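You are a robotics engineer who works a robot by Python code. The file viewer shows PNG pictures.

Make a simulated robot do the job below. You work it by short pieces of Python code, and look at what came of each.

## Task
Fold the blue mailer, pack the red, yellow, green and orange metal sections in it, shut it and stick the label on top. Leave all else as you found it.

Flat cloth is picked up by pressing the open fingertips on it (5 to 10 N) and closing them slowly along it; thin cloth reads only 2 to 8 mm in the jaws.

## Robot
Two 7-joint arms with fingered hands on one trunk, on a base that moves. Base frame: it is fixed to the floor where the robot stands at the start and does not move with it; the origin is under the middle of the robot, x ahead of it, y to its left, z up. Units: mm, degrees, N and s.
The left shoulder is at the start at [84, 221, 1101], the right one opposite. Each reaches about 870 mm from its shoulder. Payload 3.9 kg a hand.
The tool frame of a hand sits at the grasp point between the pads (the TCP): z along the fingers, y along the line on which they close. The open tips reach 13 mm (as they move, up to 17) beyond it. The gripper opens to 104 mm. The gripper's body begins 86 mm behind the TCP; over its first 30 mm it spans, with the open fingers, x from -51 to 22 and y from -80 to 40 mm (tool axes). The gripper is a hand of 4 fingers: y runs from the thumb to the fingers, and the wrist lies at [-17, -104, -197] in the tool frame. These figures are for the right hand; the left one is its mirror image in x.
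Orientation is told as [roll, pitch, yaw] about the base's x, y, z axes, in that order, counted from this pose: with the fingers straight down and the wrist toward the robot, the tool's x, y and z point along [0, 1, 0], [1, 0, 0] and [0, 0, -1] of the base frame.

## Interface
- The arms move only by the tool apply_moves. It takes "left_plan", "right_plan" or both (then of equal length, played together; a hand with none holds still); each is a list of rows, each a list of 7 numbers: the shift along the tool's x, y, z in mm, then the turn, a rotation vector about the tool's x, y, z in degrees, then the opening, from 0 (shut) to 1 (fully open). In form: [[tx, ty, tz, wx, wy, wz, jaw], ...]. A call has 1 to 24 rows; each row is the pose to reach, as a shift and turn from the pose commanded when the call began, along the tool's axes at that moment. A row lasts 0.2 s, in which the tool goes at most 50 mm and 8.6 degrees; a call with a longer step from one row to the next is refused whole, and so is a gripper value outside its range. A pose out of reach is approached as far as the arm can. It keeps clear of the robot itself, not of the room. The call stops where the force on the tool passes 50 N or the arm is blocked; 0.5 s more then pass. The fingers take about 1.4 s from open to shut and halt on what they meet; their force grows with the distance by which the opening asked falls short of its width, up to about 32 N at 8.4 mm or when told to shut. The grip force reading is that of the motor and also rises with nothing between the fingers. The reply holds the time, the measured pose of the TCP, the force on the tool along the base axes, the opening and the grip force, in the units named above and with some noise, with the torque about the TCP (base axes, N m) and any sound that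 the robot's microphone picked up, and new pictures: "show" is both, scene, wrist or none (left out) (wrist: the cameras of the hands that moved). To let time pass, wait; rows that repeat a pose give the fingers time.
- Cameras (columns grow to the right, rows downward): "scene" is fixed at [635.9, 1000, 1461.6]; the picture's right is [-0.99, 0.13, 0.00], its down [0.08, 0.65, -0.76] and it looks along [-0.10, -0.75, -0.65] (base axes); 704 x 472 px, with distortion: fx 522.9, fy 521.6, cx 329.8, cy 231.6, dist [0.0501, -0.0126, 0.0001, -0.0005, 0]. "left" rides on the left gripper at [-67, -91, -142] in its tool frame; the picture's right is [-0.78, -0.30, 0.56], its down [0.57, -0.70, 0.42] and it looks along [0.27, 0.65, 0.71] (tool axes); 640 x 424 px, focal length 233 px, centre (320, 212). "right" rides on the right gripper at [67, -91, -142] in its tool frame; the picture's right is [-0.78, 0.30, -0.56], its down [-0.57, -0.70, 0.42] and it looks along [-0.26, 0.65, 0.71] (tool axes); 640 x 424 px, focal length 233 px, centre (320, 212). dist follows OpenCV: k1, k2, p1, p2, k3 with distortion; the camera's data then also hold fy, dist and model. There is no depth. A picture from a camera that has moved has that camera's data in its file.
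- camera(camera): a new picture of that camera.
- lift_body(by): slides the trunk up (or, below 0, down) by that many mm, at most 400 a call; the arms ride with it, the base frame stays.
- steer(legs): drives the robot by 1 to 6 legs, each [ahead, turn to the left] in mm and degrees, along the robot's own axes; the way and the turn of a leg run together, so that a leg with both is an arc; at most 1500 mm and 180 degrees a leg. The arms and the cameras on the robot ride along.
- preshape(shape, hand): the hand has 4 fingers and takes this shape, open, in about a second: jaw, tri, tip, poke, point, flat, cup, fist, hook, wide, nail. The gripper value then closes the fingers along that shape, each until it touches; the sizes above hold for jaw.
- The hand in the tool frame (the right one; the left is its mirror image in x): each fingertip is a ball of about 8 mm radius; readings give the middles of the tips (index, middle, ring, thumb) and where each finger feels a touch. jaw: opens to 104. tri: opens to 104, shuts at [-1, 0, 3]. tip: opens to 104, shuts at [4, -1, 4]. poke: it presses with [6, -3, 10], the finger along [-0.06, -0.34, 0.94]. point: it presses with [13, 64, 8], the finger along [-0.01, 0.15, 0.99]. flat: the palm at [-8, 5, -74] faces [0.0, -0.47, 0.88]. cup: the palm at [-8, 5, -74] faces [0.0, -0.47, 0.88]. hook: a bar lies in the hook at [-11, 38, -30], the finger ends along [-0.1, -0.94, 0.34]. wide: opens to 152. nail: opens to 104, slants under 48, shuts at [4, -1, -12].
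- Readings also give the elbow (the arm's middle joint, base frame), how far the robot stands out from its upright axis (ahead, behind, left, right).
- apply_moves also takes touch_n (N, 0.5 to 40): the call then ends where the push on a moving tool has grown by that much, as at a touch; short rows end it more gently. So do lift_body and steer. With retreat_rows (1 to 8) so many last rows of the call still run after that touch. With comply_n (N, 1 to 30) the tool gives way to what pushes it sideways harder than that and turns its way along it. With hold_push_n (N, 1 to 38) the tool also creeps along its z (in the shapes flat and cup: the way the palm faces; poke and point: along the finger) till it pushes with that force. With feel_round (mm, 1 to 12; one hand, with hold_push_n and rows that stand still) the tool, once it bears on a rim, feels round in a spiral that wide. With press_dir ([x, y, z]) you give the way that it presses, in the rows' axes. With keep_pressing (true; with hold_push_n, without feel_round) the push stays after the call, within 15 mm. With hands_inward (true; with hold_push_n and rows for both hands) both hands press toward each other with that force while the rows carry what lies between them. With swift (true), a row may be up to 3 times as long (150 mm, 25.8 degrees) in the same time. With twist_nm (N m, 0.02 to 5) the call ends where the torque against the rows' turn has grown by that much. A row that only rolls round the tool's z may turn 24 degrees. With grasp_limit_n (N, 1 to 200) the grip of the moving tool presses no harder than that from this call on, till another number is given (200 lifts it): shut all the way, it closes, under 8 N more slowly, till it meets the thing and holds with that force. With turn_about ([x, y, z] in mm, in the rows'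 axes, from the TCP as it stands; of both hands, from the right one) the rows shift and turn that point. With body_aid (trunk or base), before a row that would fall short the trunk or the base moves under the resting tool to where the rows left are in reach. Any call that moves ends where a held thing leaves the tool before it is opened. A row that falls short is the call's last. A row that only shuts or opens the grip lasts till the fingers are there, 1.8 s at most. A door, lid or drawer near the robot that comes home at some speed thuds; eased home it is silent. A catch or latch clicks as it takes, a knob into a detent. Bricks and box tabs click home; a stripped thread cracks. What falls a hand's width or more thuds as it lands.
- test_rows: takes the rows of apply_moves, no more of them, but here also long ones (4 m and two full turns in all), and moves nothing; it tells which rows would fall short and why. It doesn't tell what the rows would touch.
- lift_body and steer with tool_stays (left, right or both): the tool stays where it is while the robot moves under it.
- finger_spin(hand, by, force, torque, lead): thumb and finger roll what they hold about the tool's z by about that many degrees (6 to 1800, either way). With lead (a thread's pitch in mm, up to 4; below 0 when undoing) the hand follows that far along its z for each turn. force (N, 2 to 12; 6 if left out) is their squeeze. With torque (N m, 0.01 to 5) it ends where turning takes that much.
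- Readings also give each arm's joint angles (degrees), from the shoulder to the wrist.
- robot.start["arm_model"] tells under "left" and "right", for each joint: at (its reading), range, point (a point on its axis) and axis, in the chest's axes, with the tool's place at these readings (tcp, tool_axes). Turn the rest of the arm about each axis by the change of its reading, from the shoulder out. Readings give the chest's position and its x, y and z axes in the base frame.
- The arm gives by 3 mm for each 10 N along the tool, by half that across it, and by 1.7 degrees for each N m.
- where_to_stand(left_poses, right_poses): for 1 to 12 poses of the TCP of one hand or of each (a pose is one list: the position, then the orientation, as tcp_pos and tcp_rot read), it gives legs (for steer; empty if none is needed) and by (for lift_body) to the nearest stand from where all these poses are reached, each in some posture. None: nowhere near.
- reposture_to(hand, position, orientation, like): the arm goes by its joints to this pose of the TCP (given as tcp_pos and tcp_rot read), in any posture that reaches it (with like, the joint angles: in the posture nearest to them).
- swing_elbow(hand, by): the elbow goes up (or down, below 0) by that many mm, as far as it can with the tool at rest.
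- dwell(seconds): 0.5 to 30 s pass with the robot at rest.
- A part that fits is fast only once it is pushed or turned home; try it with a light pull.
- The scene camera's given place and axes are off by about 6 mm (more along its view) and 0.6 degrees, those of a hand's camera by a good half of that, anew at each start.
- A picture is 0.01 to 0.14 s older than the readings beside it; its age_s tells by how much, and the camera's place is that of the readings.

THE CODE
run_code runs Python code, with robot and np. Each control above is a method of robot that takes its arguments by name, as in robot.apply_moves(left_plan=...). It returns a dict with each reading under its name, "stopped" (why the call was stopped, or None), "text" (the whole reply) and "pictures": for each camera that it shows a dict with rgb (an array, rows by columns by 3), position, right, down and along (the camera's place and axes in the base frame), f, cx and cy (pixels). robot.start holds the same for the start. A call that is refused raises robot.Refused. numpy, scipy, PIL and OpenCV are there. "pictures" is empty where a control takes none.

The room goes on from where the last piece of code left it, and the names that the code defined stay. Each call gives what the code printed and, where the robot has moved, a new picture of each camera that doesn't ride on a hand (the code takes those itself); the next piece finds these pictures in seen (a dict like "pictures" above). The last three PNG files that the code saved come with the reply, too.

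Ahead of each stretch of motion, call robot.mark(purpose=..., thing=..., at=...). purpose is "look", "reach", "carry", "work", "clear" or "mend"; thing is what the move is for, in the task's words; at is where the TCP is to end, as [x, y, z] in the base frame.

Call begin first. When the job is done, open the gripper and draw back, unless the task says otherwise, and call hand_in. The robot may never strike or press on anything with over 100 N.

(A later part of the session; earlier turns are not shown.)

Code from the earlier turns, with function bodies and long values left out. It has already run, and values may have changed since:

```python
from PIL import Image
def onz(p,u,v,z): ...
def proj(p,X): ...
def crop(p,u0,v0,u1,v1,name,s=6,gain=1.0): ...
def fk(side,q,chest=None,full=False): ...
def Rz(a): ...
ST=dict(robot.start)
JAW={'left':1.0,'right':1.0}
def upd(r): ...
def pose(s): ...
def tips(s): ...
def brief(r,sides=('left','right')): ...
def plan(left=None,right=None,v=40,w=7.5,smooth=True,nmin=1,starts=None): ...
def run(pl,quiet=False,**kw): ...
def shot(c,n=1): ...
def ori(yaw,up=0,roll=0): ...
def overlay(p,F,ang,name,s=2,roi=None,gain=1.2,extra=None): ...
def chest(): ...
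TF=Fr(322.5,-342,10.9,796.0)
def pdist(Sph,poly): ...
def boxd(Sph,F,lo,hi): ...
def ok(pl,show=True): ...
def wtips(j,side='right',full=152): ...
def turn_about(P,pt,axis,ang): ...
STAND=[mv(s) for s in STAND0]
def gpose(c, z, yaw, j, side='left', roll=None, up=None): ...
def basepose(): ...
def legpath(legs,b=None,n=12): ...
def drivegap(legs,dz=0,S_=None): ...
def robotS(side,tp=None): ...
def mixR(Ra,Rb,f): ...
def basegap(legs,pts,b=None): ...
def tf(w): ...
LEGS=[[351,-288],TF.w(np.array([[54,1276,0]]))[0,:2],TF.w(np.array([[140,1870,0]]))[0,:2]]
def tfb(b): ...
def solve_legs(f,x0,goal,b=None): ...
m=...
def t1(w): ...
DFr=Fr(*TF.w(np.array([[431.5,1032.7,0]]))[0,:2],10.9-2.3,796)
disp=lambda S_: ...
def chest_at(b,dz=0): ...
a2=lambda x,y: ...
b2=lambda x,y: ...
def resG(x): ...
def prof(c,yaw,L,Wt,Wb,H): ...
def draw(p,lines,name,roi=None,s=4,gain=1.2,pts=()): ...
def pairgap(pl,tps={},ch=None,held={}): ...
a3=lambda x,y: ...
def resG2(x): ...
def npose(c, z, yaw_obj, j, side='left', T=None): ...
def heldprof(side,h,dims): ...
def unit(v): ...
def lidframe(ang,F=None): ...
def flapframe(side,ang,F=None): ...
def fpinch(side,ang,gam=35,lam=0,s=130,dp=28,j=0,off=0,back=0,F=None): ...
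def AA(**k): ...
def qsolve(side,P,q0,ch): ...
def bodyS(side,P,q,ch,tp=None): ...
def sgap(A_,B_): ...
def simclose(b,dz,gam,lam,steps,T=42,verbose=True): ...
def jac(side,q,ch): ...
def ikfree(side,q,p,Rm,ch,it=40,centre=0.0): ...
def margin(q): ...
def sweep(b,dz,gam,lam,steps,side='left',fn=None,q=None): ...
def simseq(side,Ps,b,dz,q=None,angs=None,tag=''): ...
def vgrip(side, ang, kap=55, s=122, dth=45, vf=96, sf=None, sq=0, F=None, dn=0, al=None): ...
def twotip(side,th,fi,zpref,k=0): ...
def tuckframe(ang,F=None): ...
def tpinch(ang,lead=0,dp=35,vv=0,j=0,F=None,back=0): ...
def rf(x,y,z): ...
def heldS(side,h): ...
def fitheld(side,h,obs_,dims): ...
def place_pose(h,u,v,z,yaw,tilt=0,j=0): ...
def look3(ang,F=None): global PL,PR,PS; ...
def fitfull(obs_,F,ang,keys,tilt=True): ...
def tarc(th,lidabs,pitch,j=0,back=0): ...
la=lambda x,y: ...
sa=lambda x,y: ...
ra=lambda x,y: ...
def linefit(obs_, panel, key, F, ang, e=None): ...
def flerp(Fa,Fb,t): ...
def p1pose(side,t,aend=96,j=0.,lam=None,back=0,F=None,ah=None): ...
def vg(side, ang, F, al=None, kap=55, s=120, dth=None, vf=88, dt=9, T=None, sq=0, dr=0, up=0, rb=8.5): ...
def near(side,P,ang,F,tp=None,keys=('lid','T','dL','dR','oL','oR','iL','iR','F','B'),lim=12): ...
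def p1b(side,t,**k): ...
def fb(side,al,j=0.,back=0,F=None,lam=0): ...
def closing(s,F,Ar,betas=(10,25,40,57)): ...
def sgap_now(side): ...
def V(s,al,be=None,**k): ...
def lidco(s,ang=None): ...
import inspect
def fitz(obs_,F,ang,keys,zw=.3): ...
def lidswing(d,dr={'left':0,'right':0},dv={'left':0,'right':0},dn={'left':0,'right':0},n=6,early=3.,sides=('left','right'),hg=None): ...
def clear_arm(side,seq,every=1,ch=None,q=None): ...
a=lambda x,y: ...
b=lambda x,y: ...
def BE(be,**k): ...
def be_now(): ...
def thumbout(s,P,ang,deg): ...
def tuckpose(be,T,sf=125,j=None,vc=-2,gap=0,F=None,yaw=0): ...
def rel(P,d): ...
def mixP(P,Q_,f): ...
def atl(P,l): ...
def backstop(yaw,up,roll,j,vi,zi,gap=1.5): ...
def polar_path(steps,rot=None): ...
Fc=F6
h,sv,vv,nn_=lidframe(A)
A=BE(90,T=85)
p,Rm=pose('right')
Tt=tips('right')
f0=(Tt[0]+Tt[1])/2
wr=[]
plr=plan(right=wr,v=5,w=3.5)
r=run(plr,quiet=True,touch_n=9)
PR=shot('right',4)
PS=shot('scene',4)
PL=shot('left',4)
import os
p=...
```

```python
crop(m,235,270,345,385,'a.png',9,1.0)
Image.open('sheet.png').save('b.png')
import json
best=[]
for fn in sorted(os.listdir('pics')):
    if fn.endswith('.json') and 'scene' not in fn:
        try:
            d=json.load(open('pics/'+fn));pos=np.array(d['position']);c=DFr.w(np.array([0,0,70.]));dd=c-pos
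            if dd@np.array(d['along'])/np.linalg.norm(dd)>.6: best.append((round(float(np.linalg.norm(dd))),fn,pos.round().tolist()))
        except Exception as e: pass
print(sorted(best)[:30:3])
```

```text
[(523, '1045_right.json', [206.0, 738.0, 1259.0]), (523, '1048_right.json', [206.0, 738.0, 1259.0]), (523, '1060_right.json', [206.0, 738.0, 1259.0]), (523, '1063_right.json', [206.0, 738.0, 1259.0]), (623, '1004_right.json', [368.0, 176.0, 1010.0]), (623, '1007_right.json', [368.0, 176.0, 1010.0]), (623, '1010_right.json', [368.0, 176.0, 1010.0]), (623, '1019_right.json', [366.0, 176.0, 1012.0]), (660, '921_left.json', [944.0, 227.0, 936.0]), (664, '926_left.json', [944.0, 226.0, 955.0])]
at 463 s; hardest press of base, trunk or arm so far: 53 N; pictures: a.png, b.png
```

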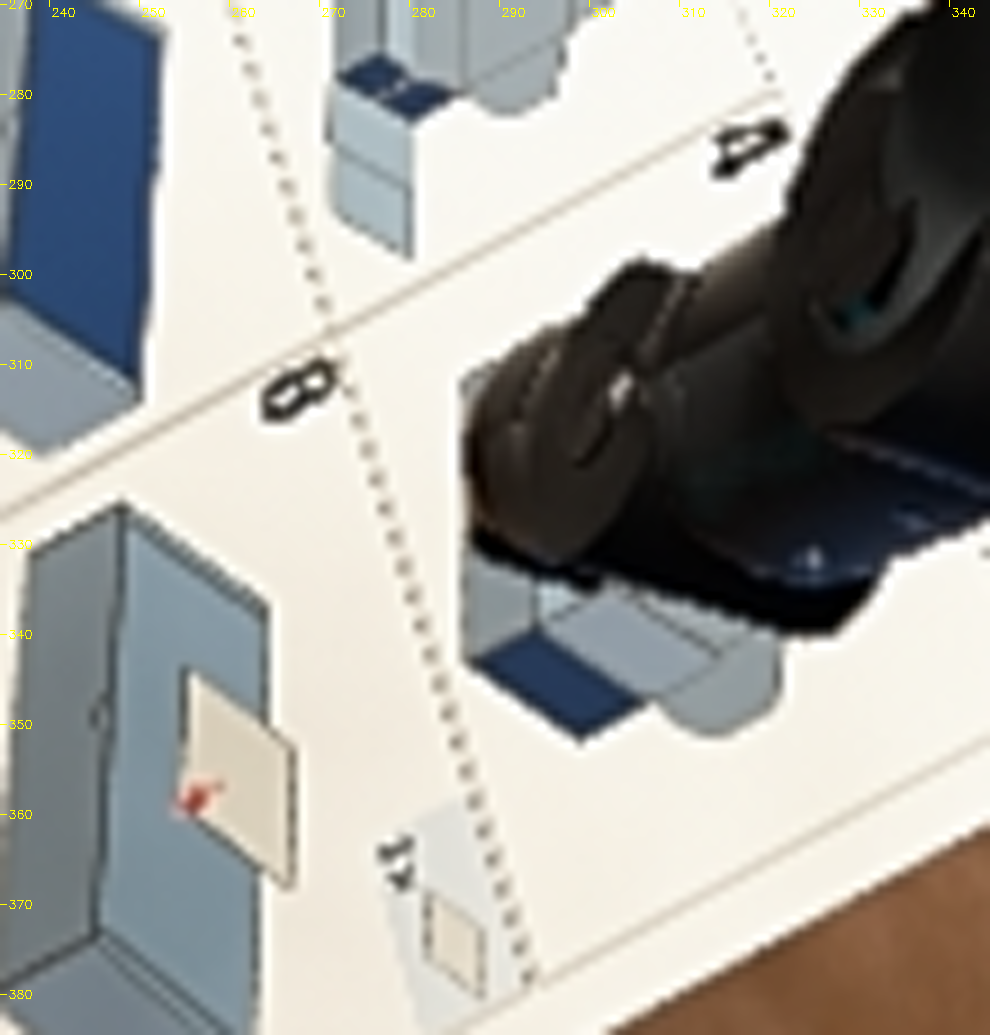

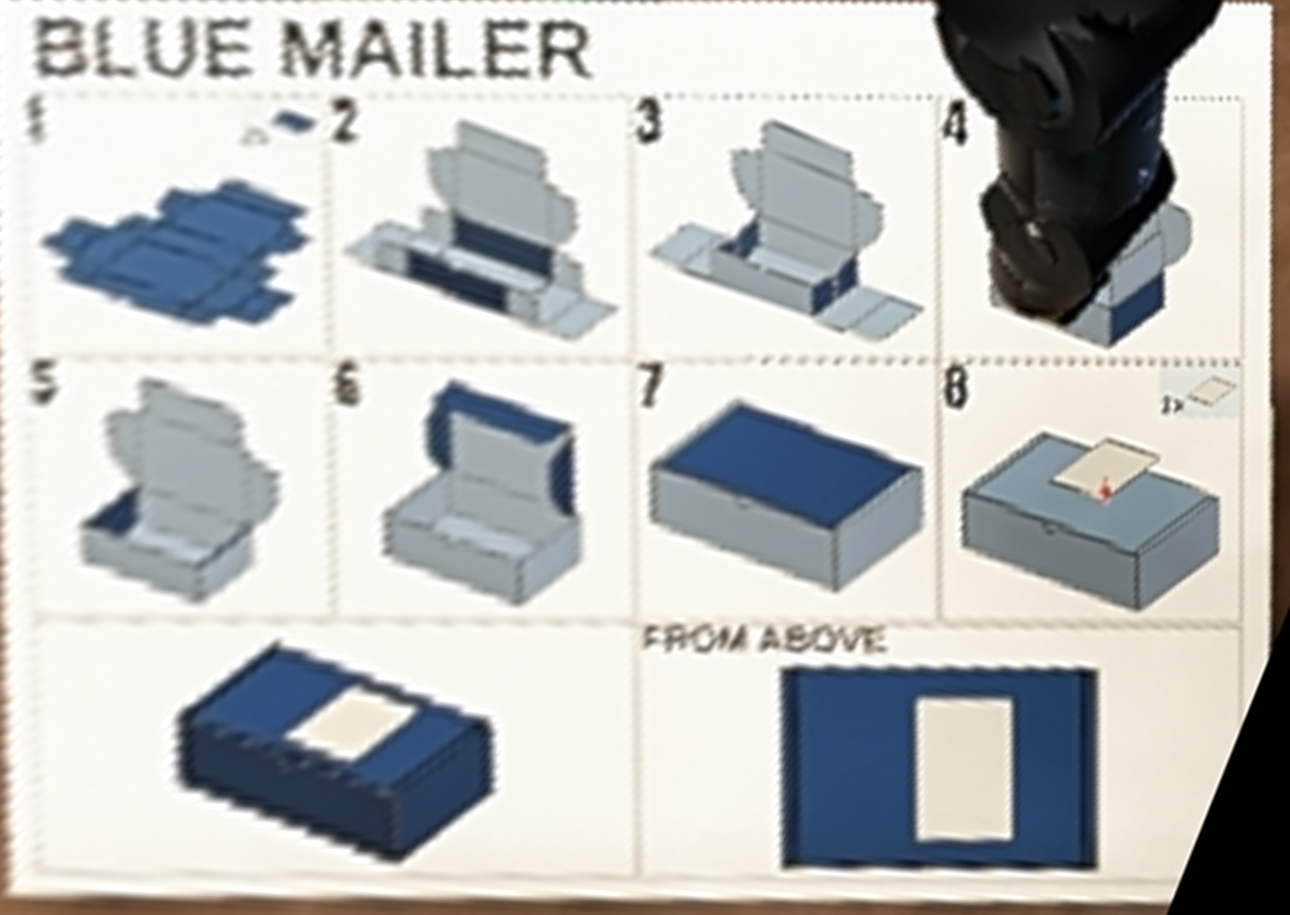

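```python
def bpose(u,v,h): w=TF.w(np.array([u,v,0.]));return np.array([w[0],w[1],h+10.9])
def lab_grip(yaw=-22,up=58,u=-23,v=0,z=70,j=.3,F=None):
    F=F or DFr;Rm=ori(F.th+yaw,up,0);return (F.w(np.array([u,v,z]))-Rm@[0,0,3.5],Rm,j)
G=lab_grip();print(t1(G[0]),t1(G[0]+G[1]@[17,-104,-197]),t1(G[0]+G[1]@[-67,-91,-142]))
q0=np.array([25,45,-60,80,0,30,20.])
for hd in(0,25,50):
  for u,v in((-330,850),(-260,850),(-260,950),(-200,900),(-330,950)):
    for dz in(0,-120):
        b=bpose(u,v,hd);ch=chest_at(b,dz);q,e,pts=qsolve('left',G,q0,ch);H=bodyS('left',G,q,ch);al_=np.concatenate(list(H.values()))
        print(hd,u,v,dz,q.round().astype(int).tolist(),'m%d e%d'%(margin(q).min(),e),'elb',tf(pts[3]),'stand %d table %d'%(min(pdist(al_,P_).min() for P_ in STAND),boxd(al_,TF,[0,0,-40],[760,1330,0])),'legs',basegap([[0,0]],LEGS,b)[1])
```

```text
[ 405.8 1034.8   71.9] [ 210.3 1141.8   88.1] [ 224.5 1043.2   69.9]
0 -330 850 0 [42, -6, -105, 2, 83, 58, 28] m0 e53 elb [ -46. 1104.  380.] stand -39 table 35 legs 238.0
0 -330 850 -120 [25, 24, -33, 55, 22, 28, 13] m46 e0 elb [-110. 1162.  225.] stand 11 table 30 legs 238.0
0 -260 850 0 [27, 15, -44, 27, 28, 52, 11] m24 e0 elb [ -37. 1113.  334.] stand 4 table 33 legs 203.0
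0 -260 850 -120 [9, 26, -27, 75, 18, 22, 10] m48 e0 elb [-118. 1183.  200.] stand 12 table 33 legs 203.0
0 -260 950 0 [26, 6, -38, 31, 26, 45, 1] m28 e0 elb [ -43. 1171.  327.] stand 9 table 35 legs 116.0
0 -260 950 -120 [9, 11, -25, 75, 12, 16, 2] m33 e0 elb [-118. 1212.  180.] stand 12 table 35 legs 116.0
0 -200 900 0 [9, 16, -35, 55, 21, 40, 1] m38 e0 elb [ -62. 1182.  303.] stand 9 table 35 legs 139.0
0 -200 900 -120 [-2, 19, -25, 88, 12, 17, 5] m42 e0 elb [-120. 1205.  181.] stand 12 table 35 legs 139.0
0 -330 950 0 [45, -14, -100, 2, 82, 55, 20] m0 e47 elb [ -41. 1178.  382.] stand -49 table 35 legs 170.0
0 -330 950 -120 [25, 10, -27, 55, 18, 22, 3] m33 e0 elb [-112. 1200.  209.] stand 12 table 35 legs 170.0
25 -330 850 0 [65, 7, -103, 48, 94, 45, -7] m30 e148 elb [-123. 1057.  405.] stand -28 table 35 legs 290.0
25 -330 850 -120 [60, -12, -115, 8, 86, 45, 22] m5 e86 elb [-103. 1091.  311.] stand -31 table 35 legs 290.0
25 -260 850 0 [46, -17, -119, 10, 84, 53, 23] m5 e210 elb [-103. 1003.  369.] stand -44 table 35 legs 227.0
25 -260 850 -120 [38, 4, -53, 40, 19, 33, 17] m27 e0 elb [-103. 1142.  241.] stand 10 table 26 legs 227.0
25 -260 950 0 [43, -23, -119, 2, 80, 50, 23] m0 e81 elb [ -64. 1165.  391.] stand -18 table 35 legs 184.0
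25 -260 950 -120 [35, -7, -47, 40, 16, 27, 7] m15 e0 elb [-104. 1184.  233.] stand 11 table 35 legs 184.0
25 -200 900 0 [47, -5, -113, 24, 90, 56, -1] m18 e26 elb [ -43. 1087.  359.] stand 2 table 35 legs 151.0
25 -200 900 -120 [22, 7, -48, 64, 11, 21, 10] m29 e0 elb [-118. 1188.  197.] stand 13 table 33 legs 151.0
25 -330 950 0 [46, -23, -124, 2, 80, 43, 34] m0 e149 elb [-124. 1157.  403.] stand -13 table 35 legs 248.0
25 -330 950 -120 [65, -8, -98, 27, 88, 39, -2] m14 e68 elb [-114. 1116.  308.] stand -8 table 35 legs 248.0
50 -330 850 0 [60, -23, -134, 2, 77, 44, 40] m0 e204 elb [-192. 1140.  470.] stand 42 table 35 legs 335.0
50 -330 850 -120 [57, -23, -138, 2, 71, 38, 53] m0 e127 elb [-184. 1126.  360.] stand 42 table 35 legs 335.0
50 -260 850 0 [53, -23, -134, 2, 79, 49, 32] m0 e146 elb [-136. 1139.  444.] stand 42 table 35 legs 290.0
50 -260 850 -120 [57, -23, -134, 2, 77, 46, 37] m0 e86 elb [-116. 1102.  343.] stand 42 table 35 legs 290.0
50 -260 950 0 [49, -23, -129, 2, 76, 41, 23] m0 e179 elb [-142. 1207.  422.] stand 42 table 35 legs 214.0
50 -260 950 -120 [63, -22, -116, 15, 85, 39, 10] m1 e208 elb [-138. 1182.  301.] stand 42 table 35 legs 214.0
50 -200 900 0 [56, -17, -128, 29, 90, 47, 6] m6 e120 elb [-130. 1106.  363.] stand 37 table 35 legs 213.0
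50 -200 900 -120 [60, -23, -123, 22, 88, 46, 9] m0 e55 elb [ -85. 1129.  291.] stand 17 table 35 legs 213.0
50 -330 950 0 [69, -13, -113, 41, 103, 31, -6] m9 e244 elb [-229. 1174.  393.] stand 42 table 35 legs 259.0
50 -330 950 -120 [83, -11, -101, 48, 101, 28, -12] m11 e183 elb [-184. 1189.  343.] stand 42 table 35 legs 259.0
at 463 s; hardest press of base, trunk or arm so far: 53 N; pictures: none, as the robot has not moved
```

```python
for yaw,up in((-32,55),(-40,55),(-48,55)):
  G=lab_grip(yaw,up,v=5)
  for hd,u,v in((0,-260,900),(0,-200,900),(0,-200,980),(-15,-260,980),(15,-170,900)):
    for dz in(0,-80):
        b=bpose(u,v,hd);ch=chest_at(b,dz);q,e,pts=qsolve('left',G,q0,ch);H=bodyS('left',G,q,ch);al_=np.concatenate(list(H.values()))
        w=min((min(pdist(S_,P_).min() for P_ in STAND).round(),k) for k,S_ in H.items())
        print(yaw,hd,u,v,dz,q.round().astype(int).tolist(),'m%d e%d'%(margin(q).min(),e),'elb',tf(pts[3]),w,'table %d'%boxd(al_,TF,[0,0,-40],[760,1330,0]),'legs',basegap([[0,0]],LEGS,b)[1])
```

```text
-32 0 -260 900 0 [34, 12, -61, 16, 33, 56, 19] m14 e0 elb [ -10. 1139.  349.] (np.float64(48.0), 'fore') table 36 legs 158.0
-32 0 -260 900 -80 [19, 28, -42, 62, 19, 31, 17] m51 e0 elb [ -73. 1234.  257.] (np.float64(59.0), 'fore') table 36 legs 158.0
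-32 0 -200 900 0 [15, 24, -45, 52, 20, 42, 12] m46 e0 elb [ -35. 1214.  320.] (np.float64(55.0), 'fore') table 36 legs 139.0
-32 0 -200 900 -80 [7, 31, -37, 77, 16, 27, 14] m53 e0 elb [ -74. 1254.  246.] (np.float64(59.0), 'fore') table 36 legs 139.0
-32 0 -200 980 0 [14, 15, -43, 53, 18, 37, 5] m37 e0 elb [ -37. 1252.  308.] (np.float64(55.0), 'fore') table 36 legs 60.0
-32 0 -200 980 -80 [6, 20, -36, 77, 12, 21, 8] m42 e0 elb [ -75. 1282.  225.] (np.float64(57.0), 'fore') table 36 legs 60.0
-32 -15 -260 980 0 [11, 22, -32, 53, 24, 38, 6] m45 e0 elb [ -34. 1244.  315.] (np.float64(55.0), 'fore') table 36 legs 129.0
-32 -15 -260 980 -80 [2, 26, -24, 77, 18, 22, 7] m48 e0 elb [ -73. 1279.  234.] (np.float64(57.0), 'fore') table 36 legs 129.0
-32 15 -170 900 0 [25, 13, -58, 41, 18, 45, 15] m35 e0 elb [ -33. 1197.  325.] (np.float64(54.0), 'fore') table 36 legs 101.0
-32 15 -170 900 -80 [18, 23, -51, 70, 12, 28, 17] m46 e0 elb [ -77. 1246.  244.] (np.float64(60.0), 'cam') table 36 legs 101.0
-40 0 -260 900 0 [49, 24, -119, 36, 89, 64, 11] m27 e14 elb [   6. 1145.  362.] (np.float64(70.0), 'fore') table 36 legs 158.0
-40 0 -260 900 -80 [26, 32, -52, 54, 19, 40, 26] m51 e0 elb [ -43. 1243.  278.] (np.float64(72.0), 'cam') table 28 legs 158.0
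-40 0 -200 900 0 [21, 25, -54, 43, 20, 51, 20] m40 e0 elb [  -4. 1216.  334.] (np.float64(72.0), 'cam') table 34 legs 139.0
-40 0 -200 900 -80 [14, 37, -46, 71, 16, 35, 22] m59 e0 elb [ -43. 1275.  268.] (np.float64(72.0), 'cam') table 32 legs 139.0
-40 0 -200 980 0 [21, 18, -52, 46, 19, 44, 14] m41 e0 elb [  -7. 1263.  322.] (np.float64(72.0), 'cam') table 36 legs 60.0
-40 0 -200 980 -80 [13, 27, -45, 73, 14, 27, 16] m50 e0 elb [ -42. 1313.  245.] (np.float64(72.0), 'cam') table 36 legs 60.0
-40 -15 -260 980 0 [17, 26, -43, 45, 24, 46, 15] m42 e0 elb [  -4. 1250.  330.] (np.float64(72.0), 'cam') table 36 legs 129.0
-40 -15 -260 980 -80 [7, 35, -33, 72, 20, 30, 15] m57 e0 elb [ -39. 1306.  257.] (np.float64(72.0), 'cam') table 36 legs 129.0
-40 15 -170 900 0 [33, 9, -68, 25, 19, 57, 23] m23 e0 elb [   3. 1181.  341.] (np.float64(72.0), 'cam') table 31 legs 101.0
-40 15 -170 900 -80 [25, 27, -59, 64, 12, 36, 25] m49 e0 elb [ -47. 1264.  264.] (np.float64(72.0), 'cam') table 29 legs 101.0
-48 0 -260 900 0 [34, 1, -133, 4, 84, 71, 43] m1 e225 elb [ -61. 1082.  321.] (np.float64(7.0), 'fore') table -3 legs 158.0
-48 0 -260 900 -80 [34, 31, -62, 41, 18, 53, 33] m39 e0 elb [ -12. 1230.  294.] (np.float64(88.0), 'cam') table 20 legs 158.0
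-48 0 -200 900 0 [30, 21, -66, 24, 21, 64, 28] m22 e0 elb [  32. 1187.  345.] (np.float64(88.0), 'cam') table 26 legs 139.0
-48 0 -200 900 -80 [21, 40, -55, 64, 15, 44, 28] m61 e0 elb [ -11. 1281.  286.] (np.float64(88.0), 'cam') table 25 legs 139.0
-48 0 -200 980 0 [28, 18, -62, 34, 19, 54, 22] m32 e0 elb [  24. 1254.  337.] (np.float64(88.0), 'cam') table 32 legs 60.0
-48 0 -200 980 -80 [21, 32, -54, 67, 14, 36, 24] m55 e0 elb [  -9. 1328.  266.] (np.float64(88.0), 'cam') table 30 legs 60.0
-48 -15 -260 980 0 [25, 26, -54, 30, 24, 58, 23] m27 e0 elb [  28. 1229.  343.] (np.float64(88.0), 'cam') table 31 legs 129.0
-48 -15 -260 980 -80 [14, 40, -43, 66, 20, 39, 23] m63 e0 elb [  -6. 1316.  279.] (np.float64(88.0), 'cam') table 31 legs 129.0
-48 15 -170 900 0 [45, 3, -140, 13, 86, 72, 26] m7 e10 elb [  55. 1188.  385.] (np.float64(88.0), 'cam') table 36 legs 101.0
-48 15 -170 900 -80 [33, 27, -67, 54, 12, 46, 32] m49 e0 elb [ -15. 1265.  282.] (np.float64(88.0), 'cam') table 22 legs 101.0
at 463 s; hardest press of base, trunk or arm so far: 53 N; pictures: none, as the robot has not moved
```

```python
A=BE(91,T=84,dL=90,dR=90)
b0=basepose();hd=b0[2]
def rf(x,y,z,b=None):
    b=basepose() if b is None else b;return np.array([b[0],b[1],0])+Rz(b[2])@[x,y,z]
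print('shoulder',fk('left',ST['left_joint angles'],chest(),True)[2][1].round())
TL=(rf(510,250,1135),ori(hd-30,42,0),.3);TR=(rf(490,-110,1150),ori(hd+10,22,0),JAW['right'])
Pl=(*pose('left'),JAW['left']);Pr=(*pose('right'),JAW['right'])
wl=[(Pl[0]+Fc.R@[10,10,60],mixR(Pl[1],TL[1],.1),.55),((Pl[0]*.45+TL[0]*.55)+[15,0,15],mixR(Pl[1],TL[1],.55),.4),TL]
wr=[(Pr[0]+[0,-8,50],Pr[1],JAW['right']),TR]
plw=plan(left=wl,right=wr,v=38,w=7.5)
print(len(plw['left']),pairgap(plw),ok(plw))
Qe={}
for s in plw:
    o,Qe[s]=clear_arm(s,plw[s],2);print(s,o,Qe[s].round());print([(i,near(s,P,A,Fc)[:1]) for i,P in enumerate(plw[s]) if near(s,P,A,Fc)])
S_=np.concatenate([np.concatenate(list(bodyS(s,plw[s][-1],Qe[s],chest()).values())) for s in plw])
for f,x0 in[(lambda x:[[-130,55],[x[0],x[1]],[x[2],0],[x[3],x[4]]],[150,40,380,200,-86]),(lambda x:[[-130,55],[x[0],x[1]],[x[2],x[3]]],[500,45,300,-90])]:
    legs=solve_legs(f,x0,[-205,905,0]);print(legs,drivegap(legs,S_=S_),basegap(legs,LEGS),[tfb(b).tolist() for b in legpath(legs)[::12]])
```

```text
shoulder [ 131.   48. 1386.]
13 [63, 68, 76, 84, 89, 99, 119, 148, 181, 219, 259, 287, 297] True
left [(0, 195, 48, 31, 0), (2, 189, 87, 34, 0), (4, 155, 141, 45, 0), (6, 123, 182, 50, 0), (8, 128, 229, 36, 0), (10, 141, 279, 25, 0), (12, 154, 308, 20, 0)] [-22.  65. -10. 124.  -0.   1.  52.]
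[(0, [(-3, 'index', 'B')]), (1, [(3, 'thumb', 'B')])]
right [(0, 367, 75, 39, 0), (2, 375, 108, 34, 0), (4, 401, 168, 30, 0), (6, 438, 223, 21, 0), (8, 483, 268, 13, 0), (10, 533, 309, 6, 0), (12, 561, 330, 3, 0)] [ 13.  52. -43. 141.  -4. -71.  61.]
[(0, [(-3, 'middle', 'lid')]), (1, [(7, 'middle', 'lid')])]
[[-130.0, 55.0], [184.0, 49.9], [417.0, 0.0], [224.0, -96.3]] ({'stand': 70, 'box': 251, 'cart': 311, 'table': 307, 'wall': 412}, array([-50.1, 508.3,  10.9])) [ 33. 128. 710.] [[-230.6, 214.6, -8.6], [-348.9, 174.1, 46.4], [-291.9, 343.0, 96.3], [-337.7, 757.5, 96.3], [-205.1, 905.5, -0.0]]
[[-130.0, 55.0], [539.0, 80.9], [326.0, -127.3]] ({'stand': 70, 'box': 251, 'cart': 311, 'table': 307, 'wall': 412}, array([-49.7, 507.8,  10.9])) [ 33. 135. 713.] [[-230.6, 214.6, -8.6], [-348.9, 174.1, 46.4], [-321.7, 668.9, 127.3], [-204.8, 904.9, 0.0]]
at 463 s; hardest press of base, trunk or arm so far: 53 N; pictures: scene
```

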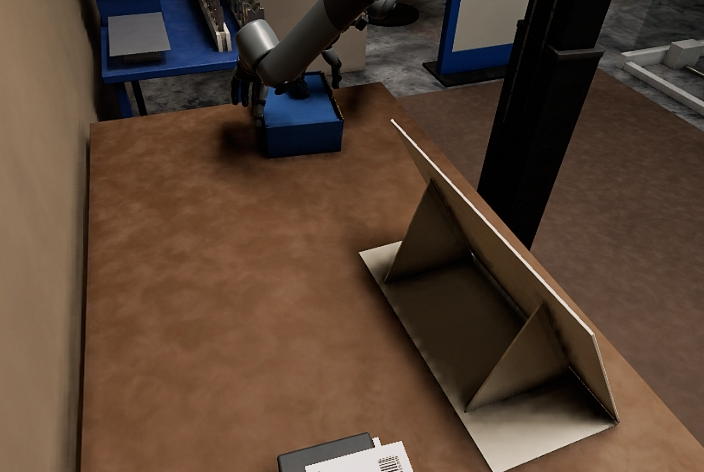

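```python
TR=(rf(525,-70,1145),ori(hd+14,32,0),JAW['right'])
wr=[(Pr[0]+[0,-4,50],Pr[1],JAW['right']),TR]
plw=plan(left=wl,right=wr,v=36,w=7.5)
print(len(plw['left']),pairgap(plw));assert ok(plw)
for s in plw: o,Qe[s]=clear_arm(s,plw[s],4);print(s,o,Qe[s].round())
robot.mark(purpose='clear',thing='blue mailer',at=TR[0].tolist())
r=run(plw);assert not r['stopped']
PR=shot('right',4);PS=shot('scene',4);PL=shot('left',4)
overlay(PR,Fc,None,'r.png',2,None,gain=1.3);overlay(PL,Fc,None,'l.png',2,None,gain=1.3);overlay(PS,Fc,None,'s.png',8,(240,50,370,170),gain=1.6)
```

```text
14 [63, 67, 74, 82, 84, 87, 96, 113, 135, 163, 193, 227, 253, 266]
left [(0, 195, 48, 31, 0), (4, 160, 136, 43, 0), (8, 123, 214, 40, 0), (12, 150, 300, 21, 0), (13, 154, 308, 20, 0)] [-22.  65. -10. 124.  -0.   1.  52.]
right [(0, 367, 75, 39, 0), (4, 389, 158, 32, 0), (8, 451, 247, 19, 0), (12, 518, 314, 13, 0), (13, 525, 320, 13, 0)] [ 17.  49. -50. 131. -17. -59.  68.]
t 466.5 stopped: None
  left [555.6, 95.1, 1136.4] [0.1, -41.8, -27.7] F [0.6, -0.2, -0.2] M [0.03, 0.02, 0.0] w 45.5 gf 0.2 elb [46.2, 303.8, 1248.1] q [-21.7, 64.3, -10.9, 123.7, -0.4, 1.2, 52.1]
  right [584.3, -223.4, 1142.1] [-0.2, -31.1, 16.3] F [-0.2, 0.6, -0.6] M [0.01, 0.01, 0.0] w 54.0 gf 0.1 elb [237.1, -588.9, 1181.9] q [16.7, 48.3, -50.5, 130.4, -16.9, -59.1, 67.3]
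  * left joints allow a turn about the tool's z of : [280.0, -130.0]
  * right joints allow a turn about the tool's z of : [90.0, -80.0]
  * hardest press of base, trunk or arm so far : 53 N
  * stops so far : 1
at 467 s; hardest press of base, trunk or arm so far: 53 N; pictures: scene, r.png, l.png, s.png
```

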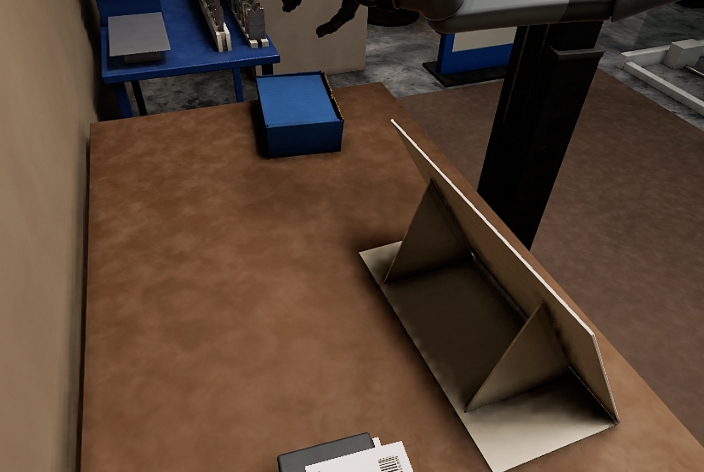

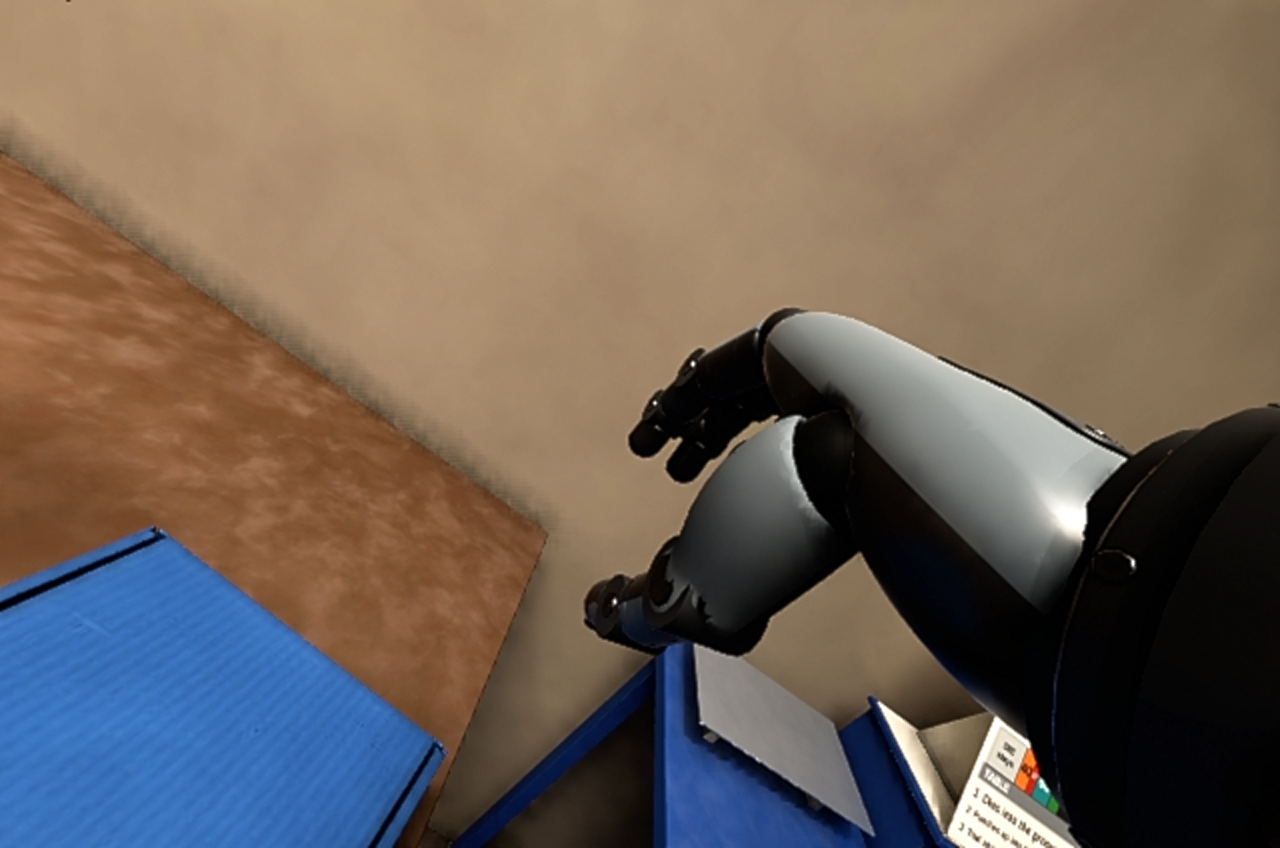

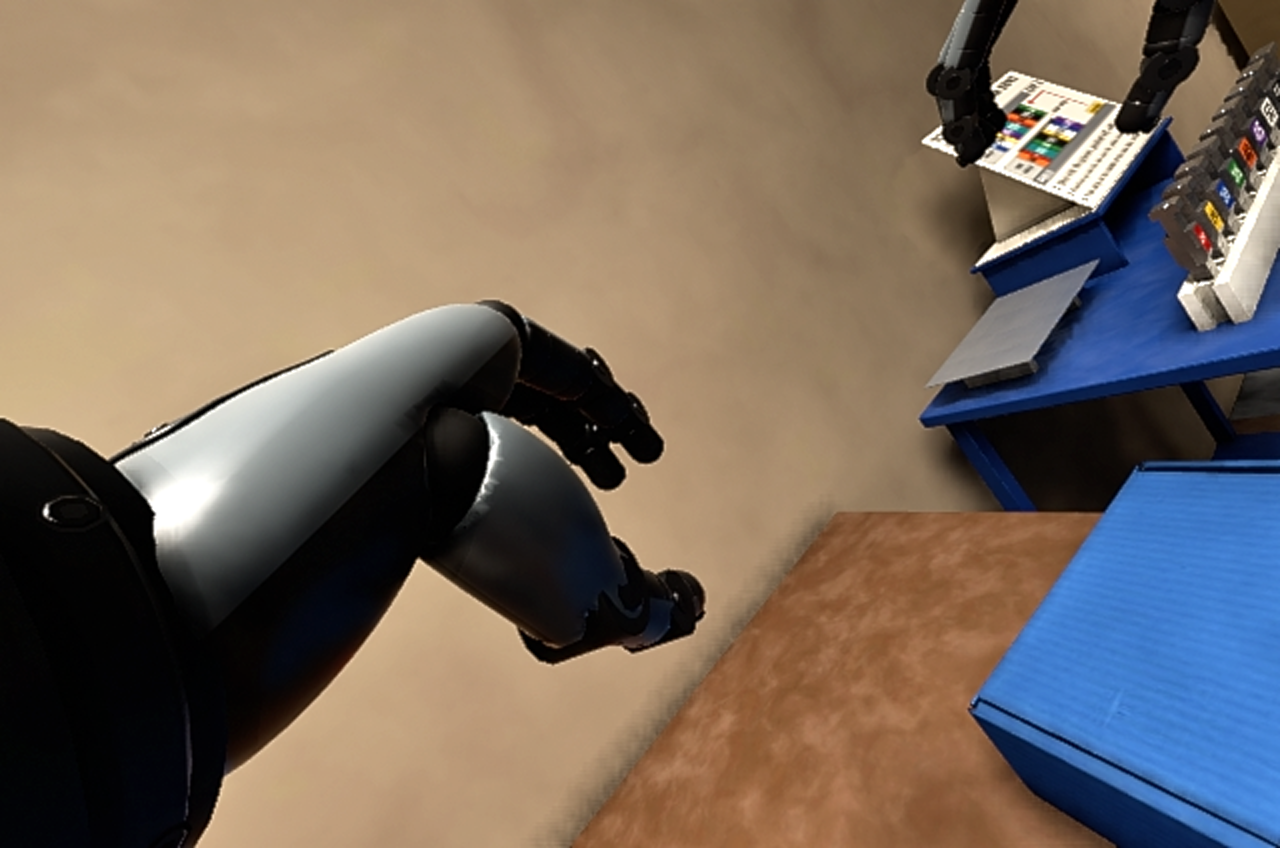

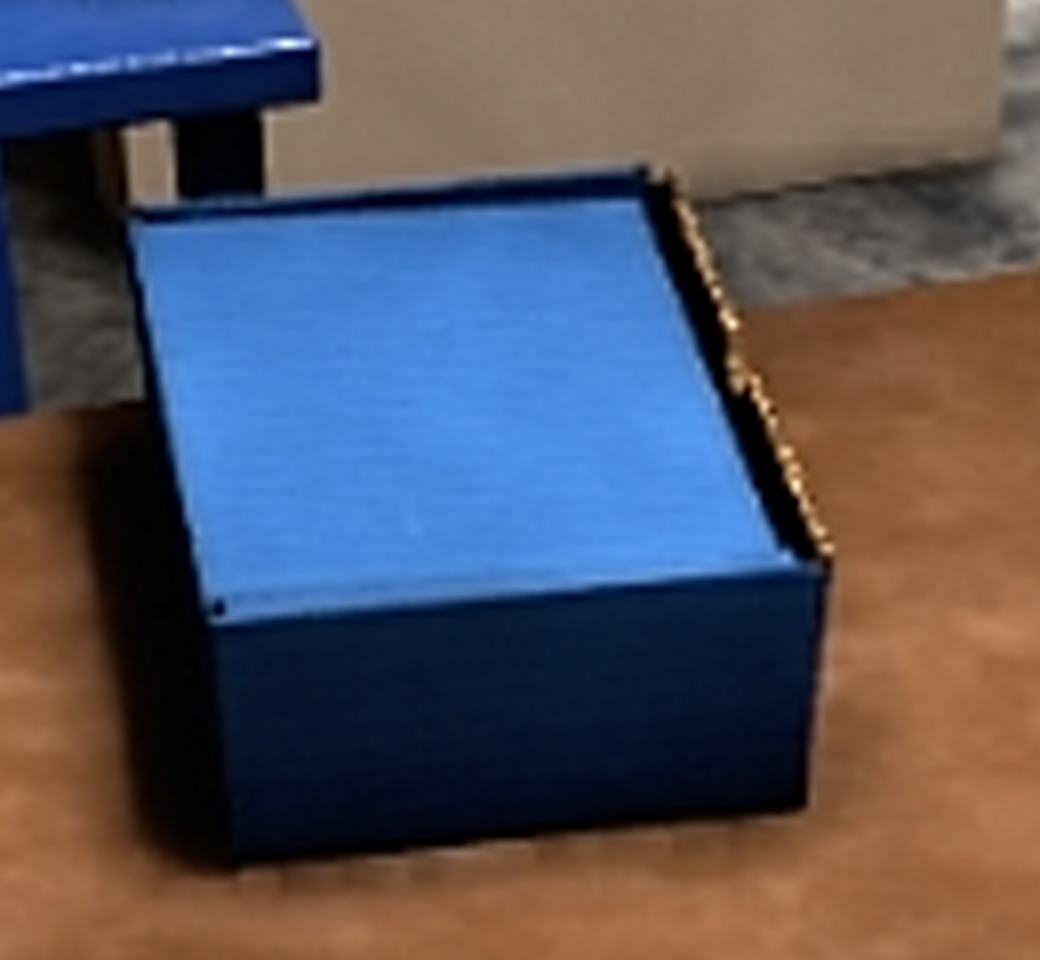

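```python
PSbox,PLbox,PRbox=PS,PL,PR;BASE_BOX=basepose().copy()
legs=solve_legs(lambda x:[[-135,56],[x[0],x[1]],[x[2],0],[x[3],x[4]]],[150,38,400,220,-86],[-210,900,0])
legs2=solve_legs(lambda x:[[-135,56],[160,42.6],[x[0],0],[x[1],x[2]]],[400,220,-90],[-210,900,0])
for L in(legs,legs2): print(L,drivegap(L),basegap(L,LEGS),[tfb(b).tolist() for b in legpath(L)[::12]])
legs=legs2
g=drivegap(legs)[0];assert min(g.values())>45
bend=legpath(legs)[-1]
robot.mark(purpose='reach',thing='label',at=rf(510,250,1135,bend).tolist())
r=upd(robot.steer(legs=legs));brief(r);print(basepose(),tfb(basepose()))
PR=shot('right',4);PS=shot('scene',4);PL=shot('left',4)
DP=[DFr.w(np.array(x,float)) for x in([[-37,40,70],[-37,-40,70],[83,-40,70],[83,40,70]],[[0,60,70],[0,-60,70],[110,-60,70],[110,60,70]],[[0,60,0],[0,-60,0],[110,-60,0],[110,60,0]])]
overlay(PR,Fc,None,'r.png',2,None,gain=1.1,extra=DP+list(STAND));overlay(PL,Fc,None,'l.png',2,None,gain=1.1,extra=DP+list(STAND))
```

```text
[[-135.0, 56.0], [169.0, 48.9], [421.0, 0.0], [233.0, -96.3]] ({'stand': 62, 'box': 238, 'cart': 310, 'table': 309, 'wall': 407}, array([-54. , 501.7,  10.9])) [ 34. 136. 718.] [[-230.6, 214.6, -8.6], [-352.9, 171.5, 47.4], [-301.9, 327.3, 96.3], [-348.1, 745.7, 96.3], [-210.2, 899.7, -0.0]]
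[[-135.0, 56.0], [160.0, 42.6], [497.0, 0.0], [135.0, -90.0]] ({'stand': 64, 'box': 238, 'cart': 310, 'table': 309, 'wall': 407}, array([-54.1, 502.2,  10.9])) [ 34. 130. 711.] [[-230.6, 214.6, -8.6], [-352.9, 171.5, 47.4], [-296.1, 317.2, 90.0], [-296.1, 814.2, 90.0], [-210.1, 900.2, -0.0]]
t 478.2 stopped: None
  left [412.9, 845.2, 1134.4] [0.2, -41.7, -20.0] F [0.6, -0.2, -0.1] M [-0.01, 0.01, 0.01] w 45.6 gf 0.0 elb [-119.0, 982.3, 1253.9] q [-21.7, 64.5, -10.9, 123.6, -0.3, 1.3, 52.1]
  right [483.3, 531.9, 1143.1] [-0.1, -31.5, 23.6] F [-0.4, 0.1, 0.1] M [0.02, 0.02, 0.02] w 54.0 gf 0.0 elb [186.4, 125.7, 1179.4] q [16.4, 48.1, -50.3, 130.3, -17.5, -59.0, 67.3]
  * hardest press of base, trunk or arm so far : 53 N
  * stops so far : 1
[-54.8 509.7   9.8] [-209.4  907.7   -1.1]
at 478 s; hardest press of base, trunk or arm so far: 53 N; pictures: scene, r.png, l.png
```

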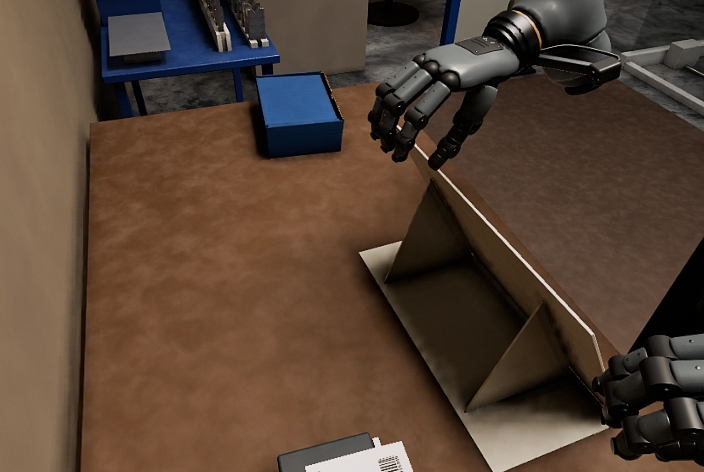

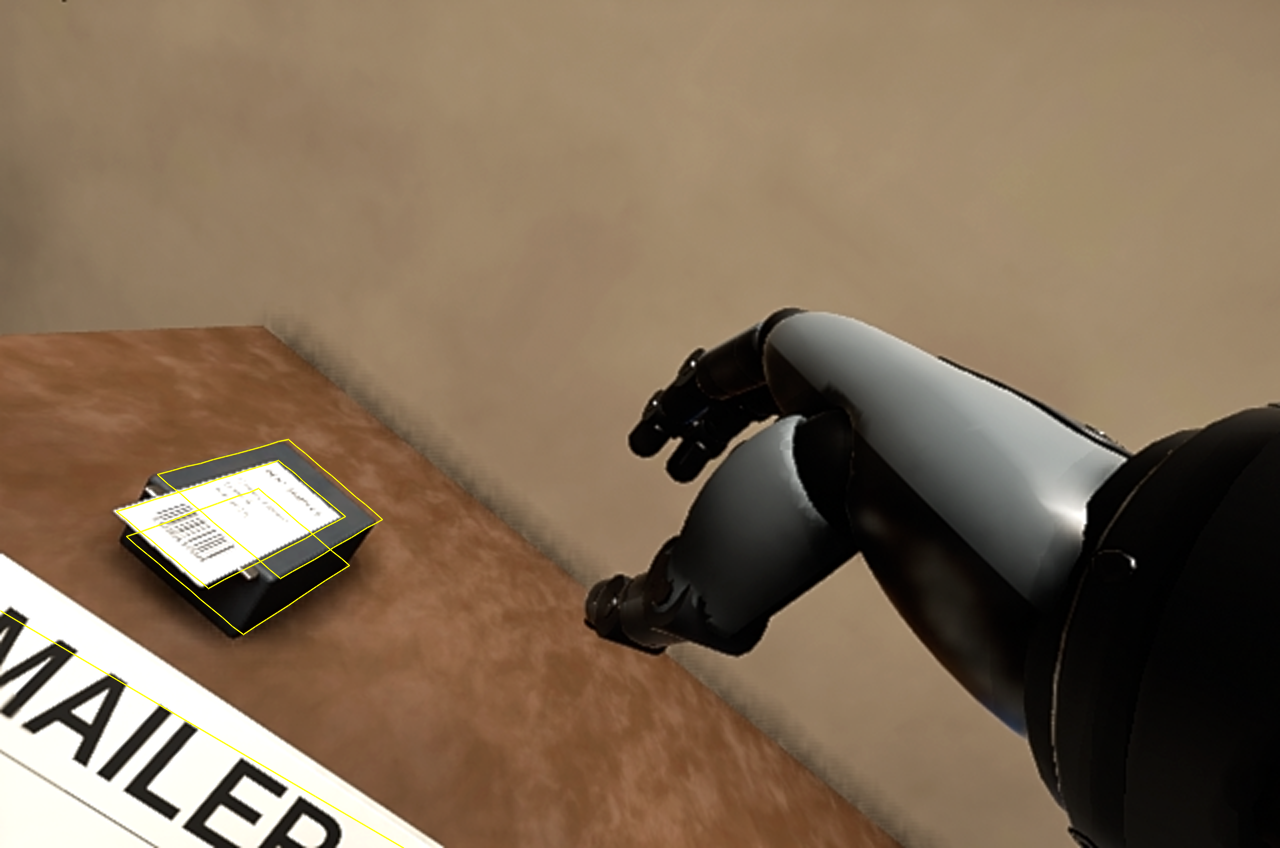

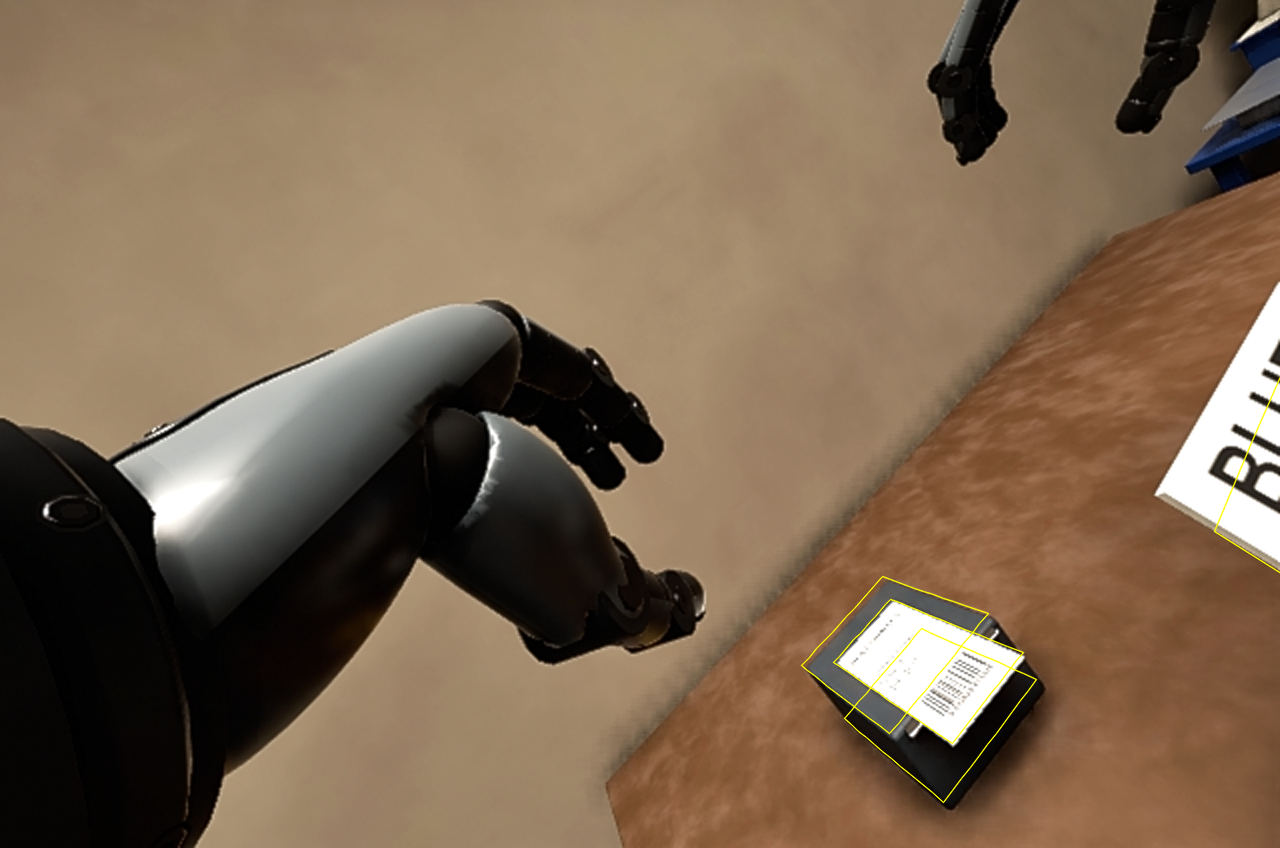

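```python
crop(PL,390,275,530,415,'l.png',8,1.0);crop(PR,50,205,200,330,'r.png',8,1.0);crop(PS,540,290,660,440,'s.png',7,1.2)
```

```text
at 478 s; hardest press of base, trunk or arm so far: 53 N; pictures: l.png, r.png, s.png
```

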